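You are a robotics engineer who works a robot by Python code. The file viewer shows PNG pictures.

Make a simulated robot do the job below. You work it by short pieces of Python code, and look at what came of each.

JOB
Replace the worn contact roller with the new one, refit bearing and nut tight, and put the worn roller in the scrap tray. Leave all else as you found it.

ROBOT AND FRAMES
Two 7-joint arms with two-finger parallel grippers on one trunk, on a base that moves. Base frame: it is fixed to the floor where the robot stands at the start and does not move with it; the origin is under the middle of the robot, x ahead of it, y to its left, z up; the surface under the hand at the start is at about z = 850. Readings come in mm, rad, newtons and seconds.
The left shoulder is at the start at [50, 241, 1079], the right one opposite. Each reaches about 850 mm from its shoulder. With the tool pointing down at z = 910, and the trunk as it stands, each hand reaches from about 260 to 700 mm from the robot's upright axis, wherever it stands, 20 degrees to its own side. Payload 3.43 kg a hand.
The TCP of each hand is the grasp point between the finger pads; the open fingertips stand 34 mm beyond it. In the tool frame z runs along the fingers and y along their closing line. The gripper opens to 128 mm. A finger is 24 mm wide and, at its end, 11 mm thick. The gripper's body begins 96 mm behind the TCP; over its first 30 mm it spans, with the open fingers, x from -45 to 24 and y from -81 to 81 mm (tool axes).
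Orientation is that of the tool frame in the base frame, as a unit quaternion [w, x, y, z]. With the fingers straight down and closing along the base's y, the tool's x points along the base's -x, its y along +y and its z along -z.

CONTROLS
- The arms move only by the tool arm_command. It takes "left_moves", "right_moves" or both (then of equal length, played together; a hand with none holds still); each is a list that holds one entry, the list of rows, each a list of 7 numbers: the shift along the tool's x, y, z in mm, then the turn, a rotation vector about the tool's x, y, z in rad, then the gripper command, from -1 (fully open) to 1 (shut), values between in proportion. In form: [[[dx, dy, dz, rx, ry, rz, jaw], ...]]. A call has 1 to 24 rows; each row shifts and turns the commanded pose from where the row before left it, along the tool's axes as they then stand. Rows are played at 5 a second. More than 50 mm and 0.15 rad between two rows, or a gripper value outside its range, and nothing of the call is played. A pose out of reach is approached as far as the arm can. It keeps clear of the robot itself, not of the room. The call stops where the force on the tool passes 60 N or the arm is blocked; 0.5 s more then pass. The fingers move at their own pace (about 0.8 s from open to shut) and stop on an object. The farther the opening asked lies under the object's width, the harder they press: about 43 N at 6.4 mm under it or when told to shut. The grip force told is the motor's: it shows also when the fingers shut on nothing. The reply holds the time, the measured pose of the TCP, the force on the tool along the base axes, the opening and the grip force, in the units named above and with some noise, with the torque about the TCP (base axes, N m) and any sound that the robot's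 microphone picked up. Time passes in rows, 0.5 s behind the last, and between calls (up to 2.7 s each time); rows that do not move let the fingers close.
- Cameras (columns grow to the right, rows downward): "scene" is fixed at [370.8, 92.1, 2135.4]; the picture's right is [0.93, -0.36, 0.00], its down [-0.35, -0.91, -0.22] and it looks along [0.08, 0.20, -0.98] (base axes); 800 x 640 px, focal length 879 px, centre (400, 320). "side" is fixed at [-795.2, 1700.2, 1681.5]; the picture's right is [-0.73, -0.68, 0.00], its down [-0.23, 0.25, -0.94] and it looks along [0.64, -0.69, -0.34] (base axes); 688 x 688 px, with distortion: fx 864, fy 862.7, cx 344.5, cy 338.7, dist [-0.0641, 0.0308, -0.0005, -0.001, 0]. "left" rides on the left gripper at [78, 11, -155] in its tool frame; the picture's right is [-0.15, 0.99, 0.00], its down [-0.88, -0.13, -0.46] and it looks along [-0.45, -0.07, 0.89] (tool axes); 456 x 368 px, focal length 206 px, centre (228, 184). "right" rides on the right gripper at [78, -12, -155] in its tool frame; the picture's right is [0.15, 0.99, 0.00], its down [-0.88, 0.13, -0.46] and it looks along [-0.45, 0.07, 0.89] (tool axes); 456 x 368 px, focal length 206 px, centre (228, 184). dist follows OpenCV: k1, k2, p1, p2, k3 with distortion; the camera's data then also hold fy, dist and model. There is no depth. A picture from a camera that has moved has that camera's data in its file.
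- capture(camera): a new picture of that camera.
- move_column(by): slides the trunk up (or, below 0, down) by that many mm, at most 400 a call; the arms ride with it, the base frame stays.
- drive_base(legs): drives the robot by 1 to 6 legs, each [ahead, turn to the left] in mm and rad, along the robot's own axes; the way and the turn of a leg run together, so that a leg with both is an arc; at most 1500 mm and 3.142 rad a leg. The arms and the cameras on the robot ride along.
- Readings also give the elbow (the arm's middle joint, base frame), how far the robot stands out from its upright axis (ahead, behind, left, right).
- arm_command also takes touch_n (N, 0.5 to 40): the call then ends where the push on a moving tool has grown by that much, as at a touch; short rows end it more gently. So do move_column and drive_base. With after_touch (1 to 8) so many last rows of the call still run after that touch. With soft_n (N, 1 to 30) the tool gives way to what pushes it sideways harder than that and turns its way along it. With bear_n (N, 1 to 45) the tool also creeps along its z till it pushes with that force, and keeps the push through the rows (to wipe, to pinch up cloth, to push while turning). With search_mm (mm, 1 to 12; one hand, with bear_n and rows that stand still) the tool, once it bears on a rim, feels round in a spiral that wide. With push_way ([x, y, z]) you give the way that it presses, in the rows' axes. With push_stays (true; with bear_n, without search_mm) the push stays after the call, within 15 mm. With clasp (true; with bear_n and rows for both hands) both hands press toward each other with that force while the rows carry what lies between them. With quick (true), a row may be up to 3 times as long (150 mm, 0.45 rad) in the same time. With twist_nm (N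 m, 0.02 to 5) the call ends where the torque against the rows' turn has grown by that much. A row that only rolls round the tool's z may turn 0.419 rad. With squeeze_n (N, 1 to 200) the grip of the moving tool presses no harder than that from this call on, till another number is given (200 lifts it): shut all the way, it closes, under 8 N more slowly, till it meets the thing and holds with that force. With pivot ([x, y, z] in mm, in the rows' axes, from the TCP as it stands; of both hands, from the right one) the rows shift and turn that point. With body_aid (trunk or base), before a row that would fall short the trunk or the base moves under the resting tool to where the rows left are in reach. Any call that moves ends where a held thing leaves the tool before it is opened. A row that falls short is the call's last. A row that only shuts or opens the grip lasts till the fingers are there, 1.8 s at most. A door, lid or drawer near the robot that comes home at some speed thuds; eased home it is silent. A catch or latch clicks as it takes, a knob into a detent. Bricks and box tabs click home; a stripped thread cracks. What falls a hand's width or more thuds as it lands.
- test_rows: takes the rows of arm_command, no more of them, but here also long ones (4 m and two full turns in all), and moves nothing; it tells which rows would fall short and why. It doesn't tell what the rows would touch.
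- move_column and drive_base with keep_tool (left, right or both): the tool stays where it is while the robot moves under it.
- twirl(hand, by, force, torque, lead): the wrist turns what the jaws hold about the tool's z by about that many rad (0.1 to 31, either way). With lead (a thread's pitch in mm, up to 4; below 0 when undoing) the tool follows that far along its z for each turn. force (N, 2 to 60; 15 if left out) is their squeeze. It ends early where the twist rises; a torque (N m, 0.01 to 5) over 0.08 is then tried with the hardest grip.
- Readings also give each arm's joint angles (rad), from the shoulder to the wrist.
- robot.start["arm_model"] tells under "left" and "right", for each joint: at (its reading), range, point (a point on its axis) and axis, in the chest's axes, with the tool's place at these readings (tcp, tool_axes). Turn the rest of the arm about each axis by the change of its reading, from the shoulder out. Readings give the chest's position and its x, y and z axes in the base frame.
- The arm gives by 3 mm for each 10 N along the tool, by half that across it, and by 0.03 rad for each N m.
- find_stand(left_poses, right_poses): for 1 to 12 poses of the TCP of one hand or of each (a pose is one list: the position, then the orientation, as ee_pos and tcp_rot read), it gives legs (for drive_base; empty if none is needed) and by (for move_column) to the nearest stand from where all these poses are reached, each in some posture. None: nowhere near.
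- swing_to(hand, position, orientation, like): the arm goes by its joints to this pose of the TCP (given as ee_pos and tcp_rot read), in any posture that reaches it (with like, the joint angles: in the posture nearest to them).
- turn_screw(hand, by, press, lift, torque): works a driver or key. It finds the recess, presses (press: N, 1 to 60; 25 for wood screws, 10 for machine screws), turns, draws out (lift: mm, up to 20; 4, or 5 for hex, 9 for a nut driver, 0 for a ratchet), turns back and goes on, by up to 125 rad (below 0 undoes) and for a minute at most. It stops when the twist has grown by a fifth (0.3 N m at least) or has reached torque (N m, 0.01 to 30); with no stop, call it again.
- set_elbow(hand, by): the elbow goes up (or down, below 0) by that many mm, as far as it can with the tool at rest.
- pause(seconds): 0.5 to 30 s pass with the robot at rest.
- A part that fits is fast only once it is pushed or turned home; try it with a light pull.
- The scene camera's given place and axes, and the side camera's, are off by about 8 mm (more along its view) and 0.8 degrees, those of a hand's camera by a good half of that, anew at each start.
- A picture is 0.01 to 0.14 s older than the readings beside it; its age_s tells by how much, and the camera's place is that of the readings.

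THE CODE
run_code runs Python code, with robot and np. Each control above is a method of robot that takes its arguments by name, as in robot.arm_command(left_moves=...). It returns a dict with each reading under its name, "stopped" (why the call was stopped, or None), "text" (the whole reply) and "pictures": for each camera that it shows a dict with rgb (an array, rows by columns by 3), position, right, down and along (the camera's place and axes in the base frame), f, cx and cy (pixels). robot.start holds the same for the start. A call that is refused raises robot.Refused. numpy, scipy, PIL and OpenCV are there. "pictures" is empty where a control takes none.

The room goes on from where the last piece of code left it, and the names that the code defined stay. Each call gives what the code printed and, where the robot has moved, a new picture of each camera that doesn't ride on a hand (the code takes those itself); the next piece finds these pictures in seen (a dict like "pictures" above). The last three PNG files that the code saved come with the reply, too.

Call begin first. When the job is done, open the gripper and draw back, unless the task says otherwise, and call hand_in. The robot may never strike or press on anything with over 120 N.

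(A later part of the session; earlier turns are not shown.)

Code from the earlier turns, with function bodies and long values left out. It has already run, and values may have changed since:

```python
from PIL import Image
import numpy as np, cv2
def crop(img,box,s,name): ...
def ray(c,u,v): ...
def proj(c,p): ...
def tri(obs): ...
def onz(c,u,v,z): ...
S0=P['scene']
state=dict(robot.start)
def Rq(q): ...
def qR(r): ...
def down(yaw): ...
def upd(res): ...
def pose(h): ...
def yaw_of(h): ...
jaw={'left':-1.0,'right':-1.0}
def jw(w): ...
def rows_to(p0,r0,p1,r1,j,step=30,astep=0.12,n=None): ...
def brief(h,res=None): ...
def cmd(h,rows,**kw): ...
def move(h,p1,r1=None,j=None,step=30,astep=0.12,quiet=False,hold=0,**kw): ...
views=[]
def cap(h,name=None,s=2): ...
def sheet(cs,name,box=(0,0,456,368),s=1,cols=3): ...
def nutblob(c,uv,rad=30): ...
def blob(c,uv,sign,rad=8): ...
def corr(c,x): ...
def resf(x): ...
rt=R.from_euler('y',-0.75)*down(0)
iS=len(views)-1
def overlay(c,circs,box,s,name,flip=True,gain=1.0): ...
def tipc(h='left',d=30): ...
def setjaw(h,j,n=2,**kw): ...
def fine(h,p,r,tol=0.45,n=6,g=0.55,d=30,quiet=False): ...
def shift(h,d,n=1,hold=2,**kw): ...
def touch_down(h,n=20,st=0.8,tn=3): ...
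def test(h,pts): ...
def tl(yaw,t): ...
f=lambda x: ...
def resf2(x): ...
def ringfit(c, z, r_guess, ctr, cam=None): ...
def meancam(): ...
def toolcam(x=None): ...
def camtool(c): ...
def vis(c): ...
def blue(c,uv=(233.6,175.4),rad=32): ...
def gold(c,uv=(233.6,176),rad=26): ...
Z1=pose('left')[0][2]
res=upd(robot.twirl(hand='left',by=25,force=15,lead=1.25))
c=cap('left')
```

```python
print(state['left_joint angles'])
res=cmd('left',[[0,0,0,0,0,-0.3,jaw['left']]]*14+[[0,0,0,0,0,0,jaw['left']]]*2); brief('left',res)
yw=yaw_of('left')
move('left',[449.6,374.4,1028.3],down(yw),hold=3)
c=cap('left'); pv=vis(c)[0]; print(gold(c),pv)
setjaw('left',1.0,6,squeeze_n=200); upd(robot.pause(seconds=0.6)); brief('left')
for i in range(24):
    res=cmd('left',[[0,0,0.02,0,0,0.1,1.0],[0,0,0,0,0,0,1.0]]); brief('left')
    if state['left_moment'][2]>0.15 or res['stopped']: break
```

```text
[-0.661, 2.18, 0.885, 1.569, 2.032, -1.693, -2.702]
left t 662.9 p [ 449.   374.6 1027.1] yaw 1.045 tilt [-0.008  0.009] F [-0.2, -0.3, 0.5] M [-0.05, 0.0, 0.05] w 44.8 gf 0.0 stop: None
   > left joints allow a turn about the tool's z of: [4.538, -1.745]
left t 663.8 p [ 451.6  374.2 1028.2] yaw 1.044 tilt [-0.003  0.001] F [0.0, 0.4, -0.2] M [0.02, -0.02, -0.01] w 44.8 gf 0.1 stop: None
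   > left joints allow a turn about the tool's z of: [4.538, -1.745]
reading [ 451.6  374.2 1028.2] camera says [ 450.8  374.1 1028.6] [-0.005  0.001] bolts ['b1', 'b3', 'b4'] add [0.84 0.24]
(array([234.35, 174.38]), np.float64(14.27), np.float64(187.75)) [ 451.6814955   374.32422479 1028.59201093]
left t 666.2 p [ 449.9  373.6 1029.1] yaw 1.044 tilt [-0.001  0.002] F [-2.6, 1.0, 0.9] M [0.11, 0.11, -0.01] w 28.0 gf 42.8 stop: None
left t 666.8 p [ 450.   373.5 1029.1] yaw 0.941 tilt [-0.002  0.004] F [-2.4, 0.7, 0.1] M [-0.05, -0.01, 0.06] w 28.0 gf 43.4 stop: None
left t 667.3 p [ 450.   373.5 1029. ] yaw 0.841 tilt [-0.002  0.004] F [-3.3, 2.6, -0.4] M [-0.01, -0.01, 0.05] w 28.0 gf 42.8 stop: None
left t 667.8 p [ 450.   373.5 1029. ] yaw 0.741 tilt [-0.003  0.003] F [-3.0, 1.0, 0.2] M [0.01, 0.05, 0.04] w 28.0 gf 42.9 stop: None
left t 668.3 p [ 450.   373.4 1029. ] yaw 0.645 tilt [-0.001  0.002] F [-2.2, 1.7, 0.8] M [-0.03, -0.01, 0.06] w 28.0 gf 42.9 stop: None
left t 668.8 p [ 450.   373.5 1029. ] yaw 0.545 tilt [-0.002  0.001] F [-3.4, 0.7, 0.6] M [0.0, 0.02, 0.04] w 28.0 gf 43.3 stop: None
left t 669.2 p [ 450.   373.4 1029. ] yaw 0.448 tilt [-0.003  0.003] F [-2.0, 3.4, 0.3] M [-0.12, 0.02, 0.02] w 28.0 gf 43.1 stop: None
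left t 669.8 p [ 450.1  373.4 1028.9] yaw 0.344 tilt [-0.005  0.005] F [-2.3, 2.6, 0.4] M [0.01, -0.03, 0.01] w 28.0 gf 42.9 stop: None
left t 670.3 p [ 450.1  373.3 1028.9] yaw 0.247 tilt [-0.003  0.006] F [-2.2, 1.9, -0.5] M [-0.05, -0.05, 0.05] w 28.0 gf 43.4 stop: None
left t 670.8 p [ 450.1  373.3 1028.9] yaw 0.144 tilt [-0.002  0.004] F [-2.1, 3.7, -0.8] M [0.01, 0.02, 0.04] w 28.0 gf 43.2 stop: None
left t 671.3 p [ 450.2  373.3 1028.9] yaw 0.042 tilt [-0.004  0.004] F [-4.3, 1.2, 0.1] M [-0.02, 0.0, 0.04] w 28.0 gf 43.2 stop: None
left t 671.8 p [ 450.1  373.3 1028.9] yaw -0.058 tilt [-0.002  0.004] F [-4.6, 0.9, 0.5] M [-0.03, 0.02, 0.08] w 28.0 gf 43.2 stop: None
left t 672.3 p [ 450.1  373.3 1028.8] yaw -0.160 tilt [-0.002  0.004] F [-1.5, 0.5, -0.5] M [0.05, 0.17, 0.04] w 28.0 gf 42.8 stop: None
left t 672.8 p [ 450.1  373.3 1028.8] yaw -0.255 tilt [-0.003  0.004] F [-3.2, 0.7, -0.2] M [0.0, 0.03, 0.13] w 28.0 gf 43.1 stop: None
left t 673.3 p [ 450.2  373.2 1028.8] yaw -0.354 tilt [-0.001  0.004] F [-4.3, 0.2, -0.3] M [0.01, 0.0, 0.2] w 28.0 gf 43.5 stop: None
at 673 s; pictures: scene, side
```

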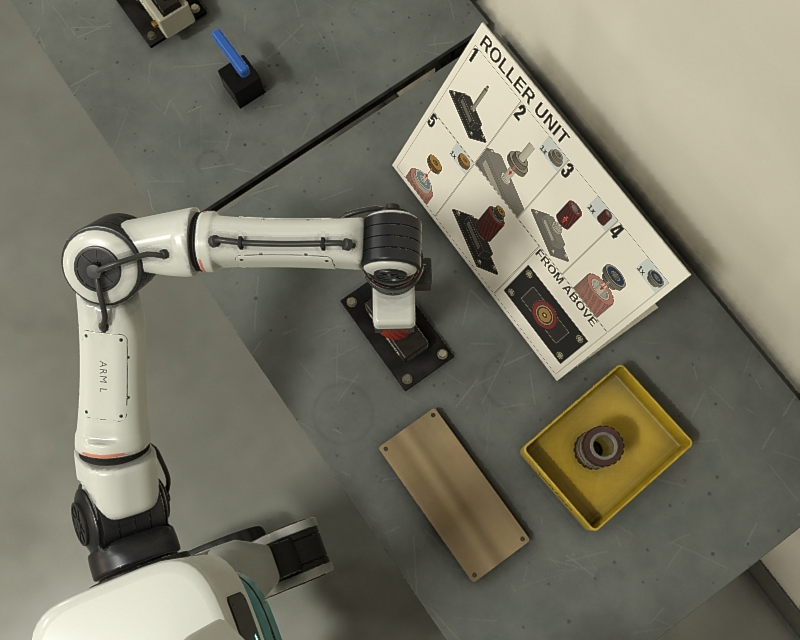

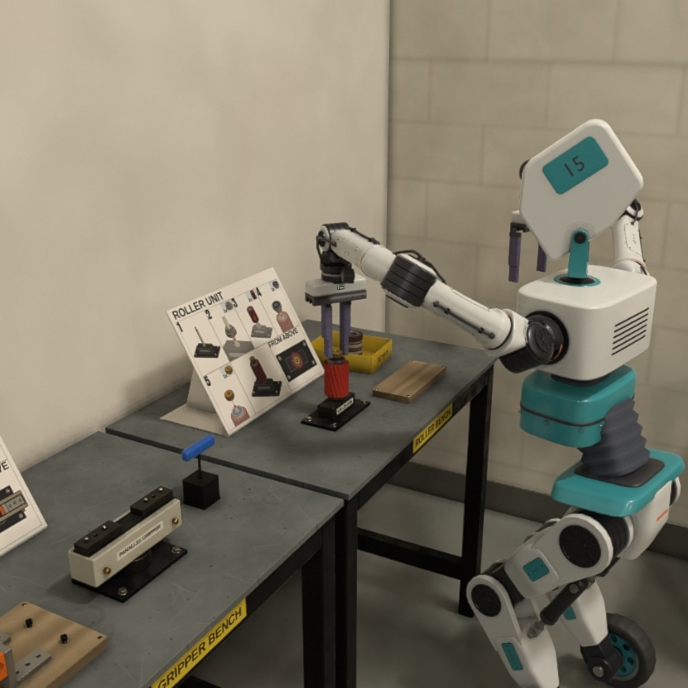

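```python
for i in range(16):
    res=cmd('left',[[0,0,0.008,0,0,0.04,1.0]]+[[0,0,0,0,0,0,1.0]]*2); brief('left')
    ex=[ln for ln in res['text'].split('\n') if 'sound' in ln or 'hear' in ln]
    if ex: print(ex)
    if state['left_moment'][2]>0.47 or res['stopped'] or ex: break
print(res['text'])
```

```text
left t 673.9 p [ 450.2  373.3 1028.8] yaw -0.392 tilt [-0.005  0.003] F [-2.8, 0.8, -0.5] M [0.03, 0.07, 0.12] w 28.0 gf 43.0 stop: None
left t 674.6 p [ 450.2  373.2 1028.8] yaw -0.429 tilt [-0.005  0.005] F [-3.4, 0.9, 0.2] M [0.03, 0.06, 0.23] w 28.0 gf 43.0 stop: None
left t 675.3 p [ 450.2  373.3 1028.8] yaw -0.466 tilt [-0.001  0.002] F [-3.4, 0.5, 0.2] M [0.03, -0.02, 0.23] w 28.0 gf 42.7 stop: None
left t 676.0 p [ 450.2  373.2 1028.8] yaw -0.509 tilt [-0.006  0.002] F [-4.2, 0.9, 0.9] M [0.02, 0.0, 0.28] w 28.0 gf 43.1 stop: None
left t 676.7 p [ 450.2  373.2 1028.8] yaw -0.551 tilt [-0.005  0.004] F [-2.5, 2.5, -0.5] M [0.0, 0.05, 0.32] w 28.0 gf 42.6 stop: None
left t 677.5 p [ 450.1  373.2 1028.8] yaw -0.590 tilt [-0.001  0.002] F [-2.2, 3.2, -0.7] M [-0.03, 0.03, 0.31] w 28.0 gf 42.7 stop: None
left t 678.1 p [ 450.2  373.2 1028.8] yaw -0.622 tilt [-0.004  0.001] F [-3.0, 1.0, -0.8] M [0.01, 0.04, 0.32] w 28.0 gf 43.2 stop: None
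left t 678.8 p [ 449.4  373.9 1028.7] yaw -0.666 tilt [-0.004  0.001] F [-2.4, 0.0, 0.2] M [0.01, 0.09, 0.4] w 28.2 gf 43.3 stop: None
left t 679.9 p [ 449.7  373.6 1028.7] yaw -0.707 tilt [0. 0.] F [-1.1, -1.4, 0.4] M [0.01, -0.04, 0.33] w 28.2 gf 43.2 stop: None
left t 680.6 p [ 449.6  373.6 1028.8] yaw -0.747 tilt [-0.003 -0.001] F [-0.6, -1.8, -2.1] M [-0.03, 0.01, 0.39] w 28.2 gf 42.9 stop: None
left t 681.3 p [ 450.4  373.7 1028.9] yaw -0.784 tilt [-0.002  0.001] F [-1.7, -0.9, -0.9] M [0.0, -0.03, 0.29] w 28.1 gf 43.7 stop: None
left t 682.0 p [ 450.5  373.6 1029. ] yaw -0.832 tilt [0. 0.] F [-0.2, -1.7, -0.3] M [-0.04, -0.03, 0.25] w 27.7 gf 42.7 stop: None
left t 682.7 p [ 450.6  373.5 1029.1] yaw -0.865 tilt [-0.003 -0.001] F [-0.9, -0.7, 0.2] M [0.01, 0.03, 0.34] w 27.7 gf 43.1 stop: None
left t 683.4 p [ 450.5  373.7 1029.2] yaw -0.902 tilt [-0.005 -0.002] F [-1.5, -3.7, -2.1] M [-0.04, 0.02, 0.5] w 28.1 gf 42.9 stop: None
clock: 683.4
left_ee_pos: [450.5, 373.7, 1029.2]
left_tcp_rot: [-0.002, 0.436, 0.9, -0.002]
left_ft_force: [-1.5, -3.7, -2.1]
left_mean force: [-2.67, -2.74, -1.91]
left_moment: [-0.04, 0.02, 0.5]
left_gripper_width: 28.1
left_finger_force: 42.9
left_joint angles: [-0.597, 2.217, 0.778, 1.555, 2.096, -1.646, -0.478]
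left_elbow: [172.6, 481.8, 1229.2]
right_ee_pos: [328.7, -230.6, 1112.7]
right_tcp_rot: [0.0, 0.0, 1.0, 0.0]
right_ft_force: [-0.3, 0.2, 1.4]
right_mean force: [0.16, -0.07, 0.34]
right_moment: [0.0, 0.03, -0.01]
right_gripper_width: 128.1
right_finger_force: 0.1
right_joint angles: [2.388, 0.899, -1.628, 1.894, -0.874, 1.937, -2.028]
right_elbow: [193.1, -471.0, 1229.8]
left joints allow a turn about the tool's z of: [2.618, -3.665]
trunk travel left (down, up): [-250.0, 151.0]
robot x, y, heading: [-0.3, -0.8, 0.001]
stands out: [518.0, 280.0, 552.0, 534.0]
chest position: [0.6, -0.3, 1076.7]
chest axes: [[1.0, 0.0, -0.0001], [0.0, 1.0, 0.0], [0.0001, 0.0, 1.0]]
at 683 s; pictures: scene, side
```

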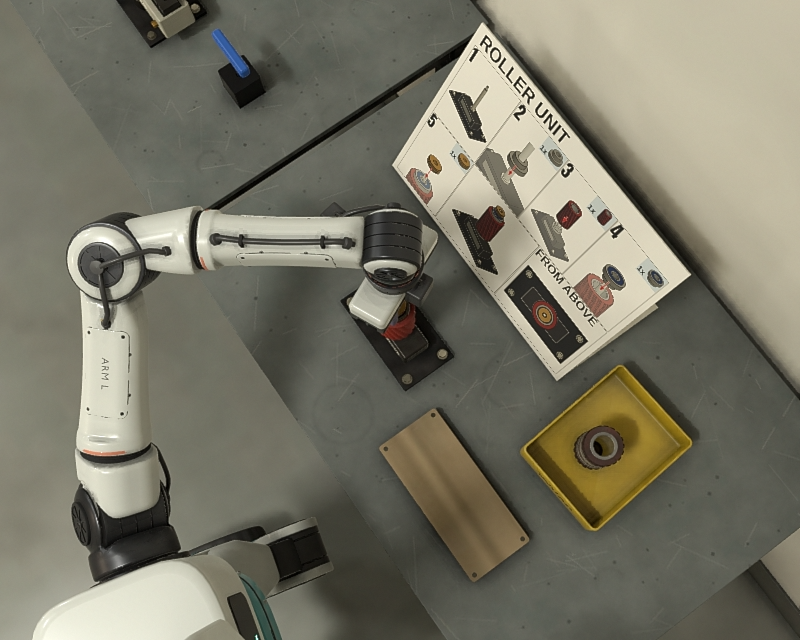

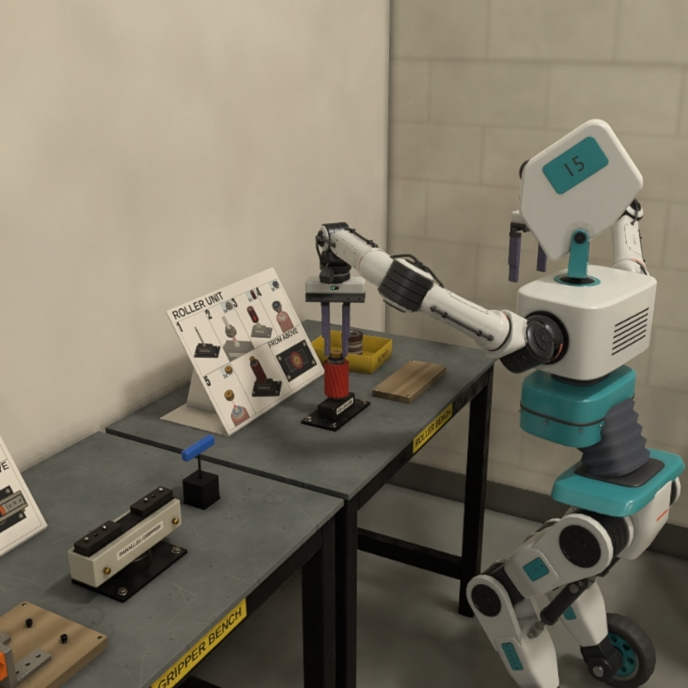

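```python
for i in range(6):
    res=cmd('left',[[0,0,0,0,0,0.025,1.0]]+[[0,0,0,0,0,0,1.0]]*2); brief('left')
    if state['left_moment'][2]>0.6 or res['stopped']: break
setjaw('left',jw(46),4); brief('left')
shift('left',[0,0,20],n=4,hold=0)
move('left',[449.6,374.4,1048],down(0),quiet=True,hold=1)
setjaw('left',jw(8),3)
touch_down('left',n=24,st=0.6,tn=3); Z2=pose('left')[0][2]; c=cap('left'); print('nut top',Z2-34,vis(c)[0][2]-34)
shift('left',[0,0,25],n=3,hold=0)
setjaw('left',-1.0,2)
move('left',[440,375,1062],rt,quiet=True)
move('left',[463.5,374.9,1007.5],rt,step=12,hold=3,touch_n=6)
c=cap('left')
ims=[np.array(Image.fromarray(v['rgb']).crop((170,50,280,200)).resize((770,1050),Image.BICUBIC))[::-1,::-1] for v in (views[iS],c)]
Image.fromarray((255*(np.hstack(ims)/255.)**(1/1.4)).astype(np.uint8)).save('a.png')
```

```text
left t 684.1 p [ 450.4  373.7 1029.2] yaw -0.929 tilt [-0.005 -0.002] F [-2.1, -3.7, -0.4] M [0.0, 0.02, 0.52] w 28.1 gf 43.2 stop: None
left t 684.8 p [ 450.4  373.4 1029.3] yaw -0.947 tilt [-0.004  0.002] F [-1.6, -1.7, 0.1] M [-0.06, 0.04, 0.53] w 28.2 gf 42.9 stop: None
left t 685.5 p [ 450.4  373.5 1029.3] yaw -0.974 tilt [-0.005 -0.002] F [-1.6, -3.1, 0.8] M [-0.04, 0.03, 0.58] w 28.2 gf 43.0 stop: None
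left t 686.3 p [ 450.2  373.5 1029.4] yaw -1.008 tilt [ 0.004 -0.002] F [-1.6, -2.6, -0.7] M [-0.05, -0.08, 0.38] w 28.4 gf 42.6 stop: None
left t 686.9 p [ 450.6  373.5 1029.4] yaw -1.028 tilt [-0.002 -0.003] F [-1.7, -2.6, 0.1] M [-0.01, -0.01, 0.47] w 28.5 gf 43.4 stop: None
left t 687.6 p [ 450.5  373.5 1029.4] yaw -1.052 tilt [-0.002  0.001] F [-1.2, -2.6, -0.7] M [-0.05, -0.02, 0.43] w 28.5 gf 43.3 stop: None
left t 689.6 p [ 450.9  373.7 1029.5] yaw -1.068 tilt [-0.003 -0.001] F [0.4, 0.0, 0.6] M [-0.01, 0.02, 0.01] w 46.1 gf 0.0 stop: None
left t 698.9 p [ 447.1  375.1 1036.9] yaw 0.004 tilt [-0.002 -0.   ] F [0.2, 1.0, -0.1] M [-0.01, -0.04, -0.02] w 8.9 gf 0.1 stop: stopped in row 22 (left hand): the force on the tool changed by as much as was asked; the commanded pose now lies on the row's line, as far along as the tool got
reading [ 447.1  375.1 1036.9] camera says [ 447.9  374.9 1037.8] [-0.     0.002] bolts ['b1', 'b2', 'b3', 'b4'] add [-0.23 -0.53]
nut top 1002.9000000000001 1003.8091143284146
left t 706.1 p [ 464.9  374.2 1008.3] yaw -0.003 tilt [ 0.683 -0.001] F [0.5, -0.4, -0.7] M [0.02, 0.03, 0.01] w 127.7 gf 0.1 stop: None
   > left joints allow a turn about the tool's z of: [3.665, -2.269]
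at 706 s; pictures: scene, side, a.png
```

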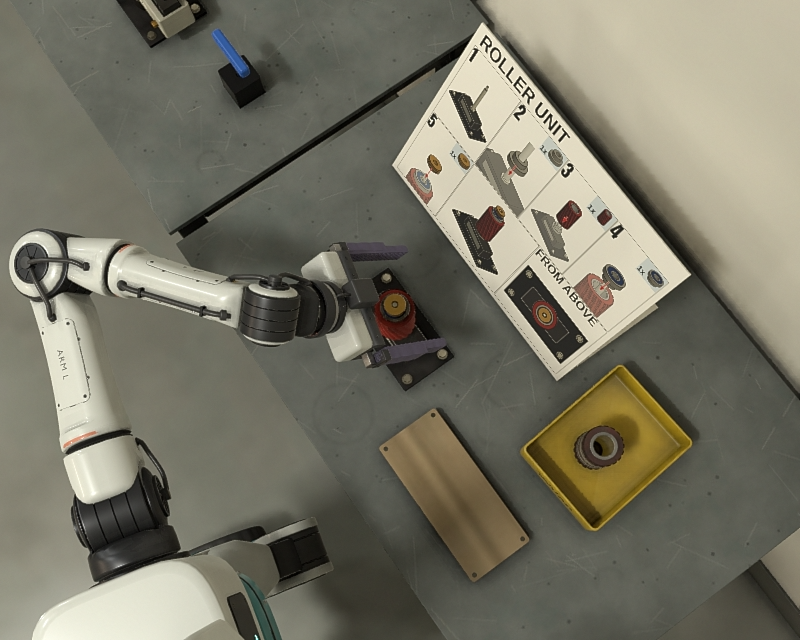

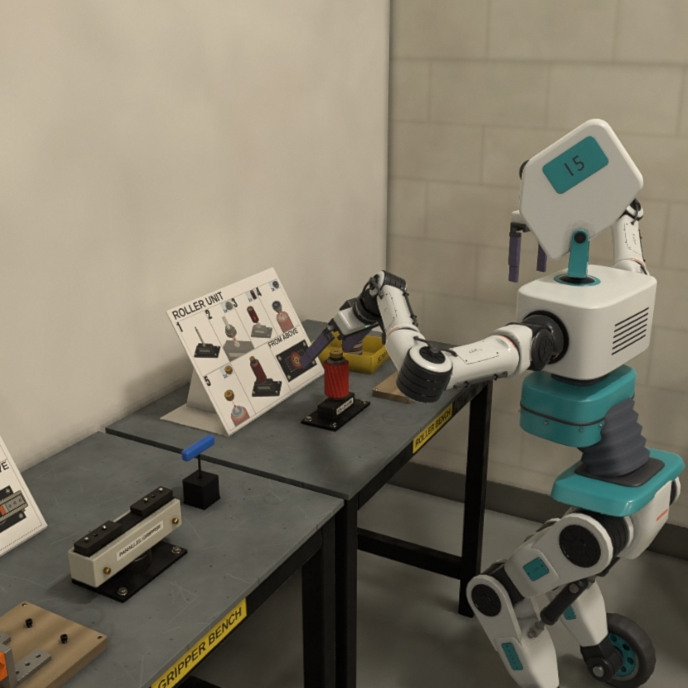

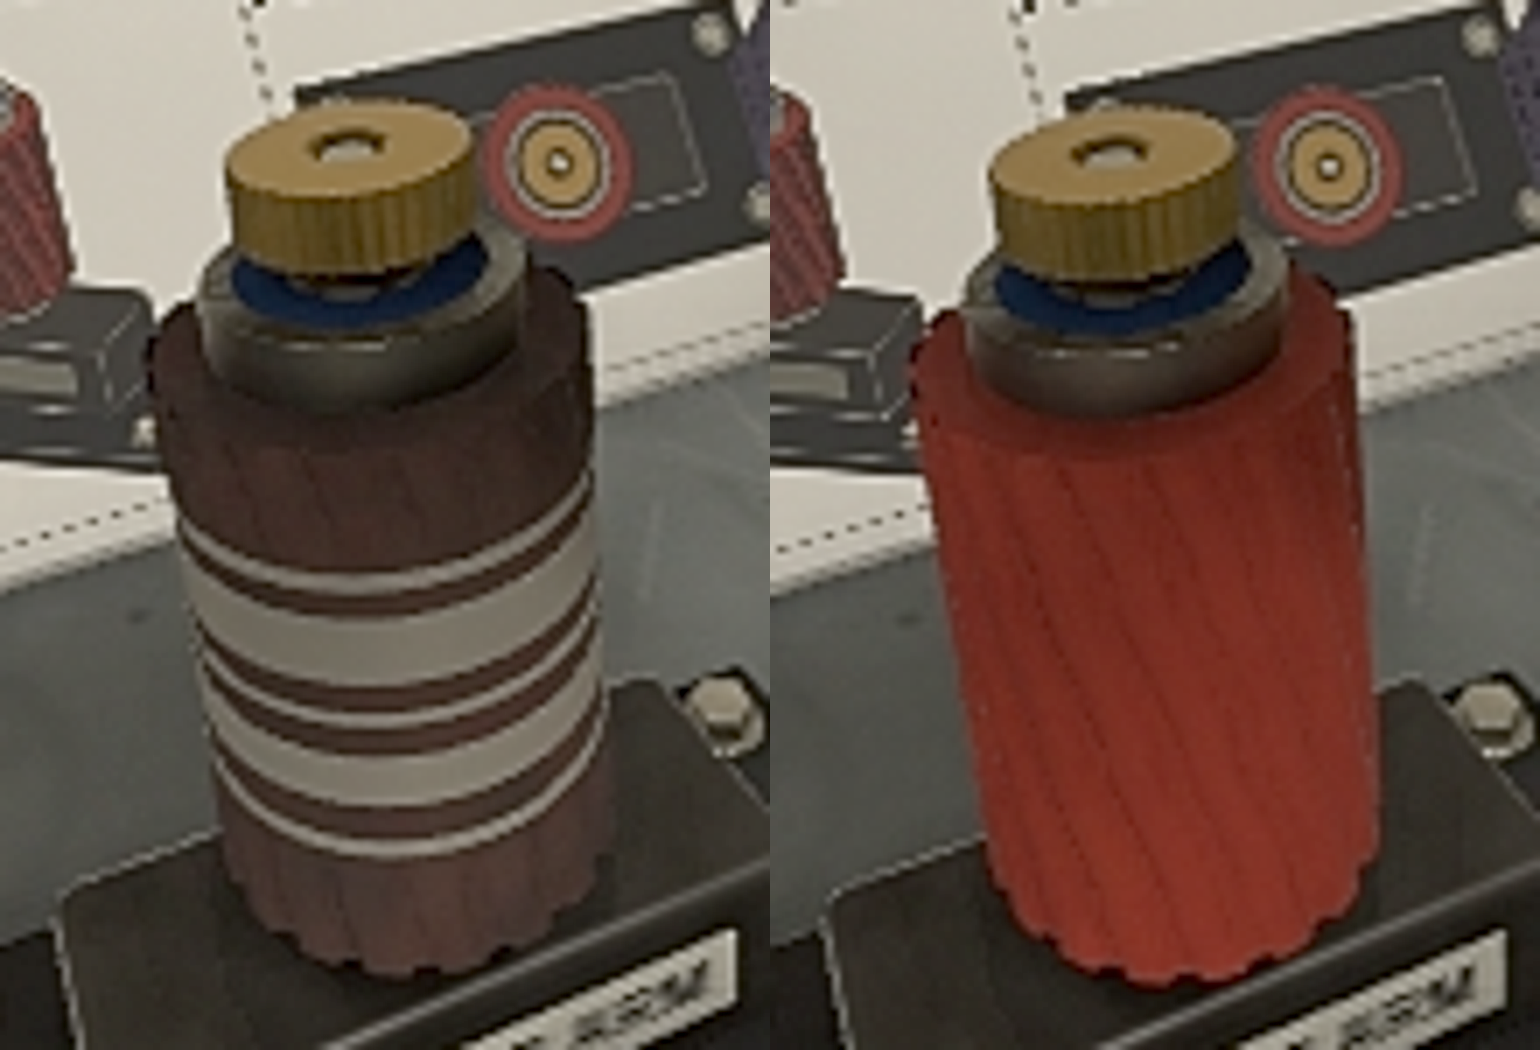

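```python
move('left',[430,375,1075],rt,step=15,quiet=True)
move('left',[340,490,1140],down(0),hold=2)
s=robot.capture(camera='scene')['pictures']['scene']; d=robot.capture(camera='side')['pictures']['side']
Image.fromarray(np.hstack([S0['rgb'][0:600,180:720],s['rgb'][0:600,180:720]])).resize((1620,900),Image.BICUBIC).save('a.png')
crop(d['rgb'],(150,250,460,480),4,'b.png')
print(state['left_gripper_width'],state['right_gripper_width'])
```

```text
left t 709.6 p [ 339.5  489.5 1139.9] yaw -0.006 tilt [-0.002 -0.002] F [-0.4, 0.6, 0.4] M [0.01, -0.01, 0.0] w 127.7 gf 0.0 stop: None
   > left joints allow a turn about the tool's z of: [3.142, -3.142]
127.7 128.1
at 710 s; pictures: scene, side, a.png, b.png
```

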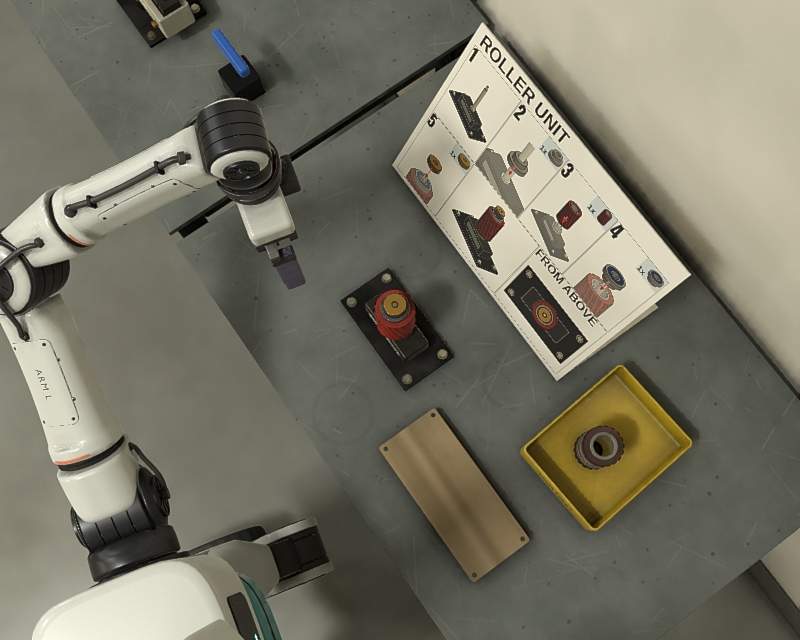

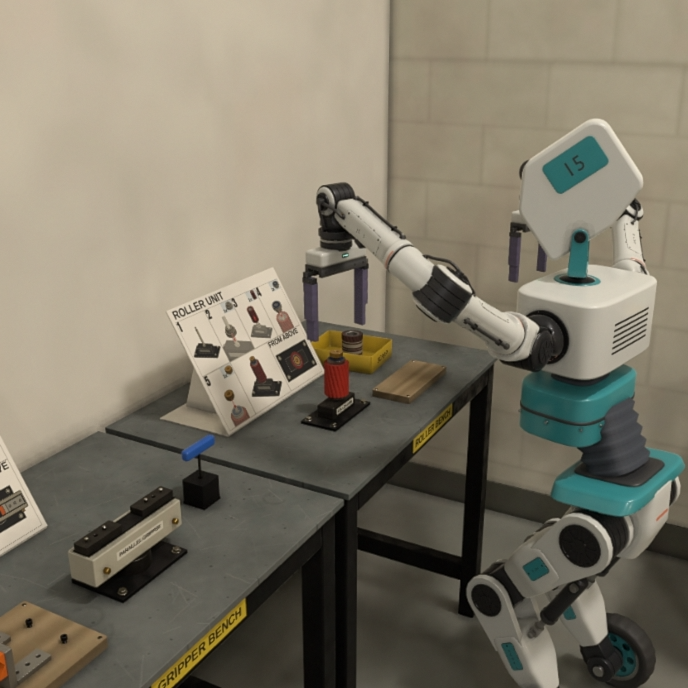

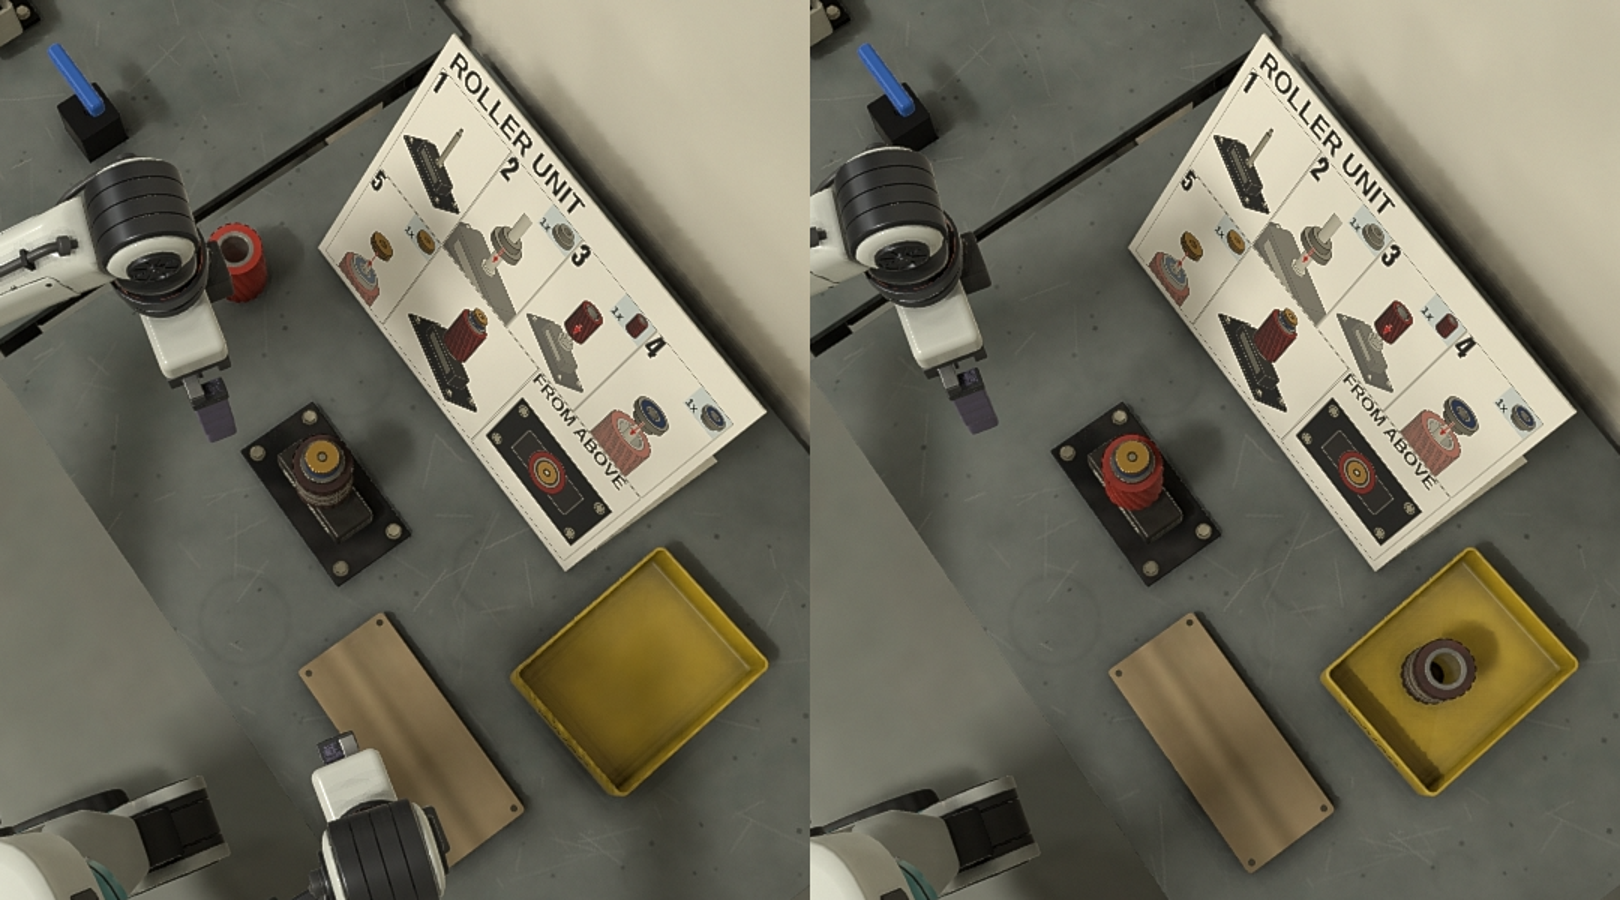

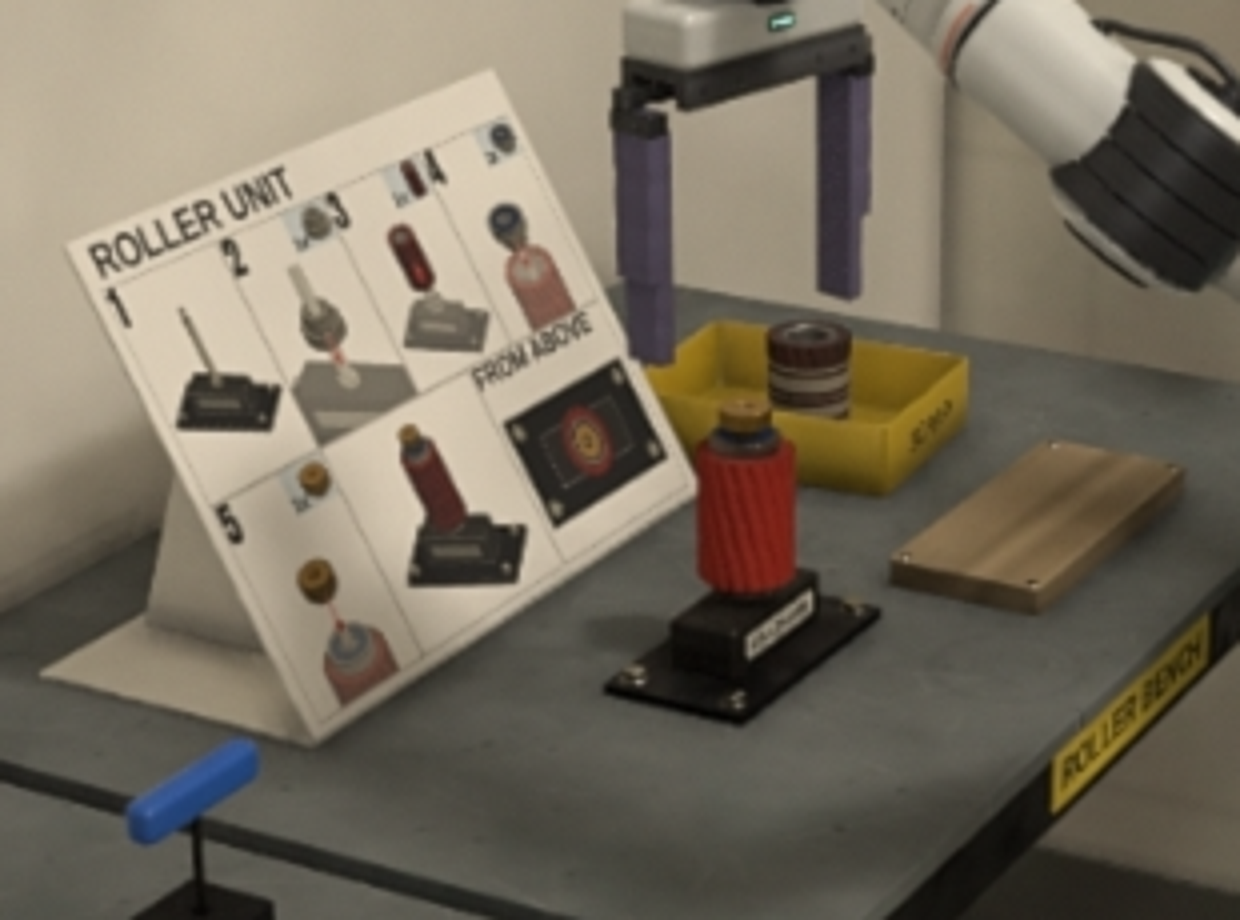

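Request:
hand_in()

```text
Handed in.
```

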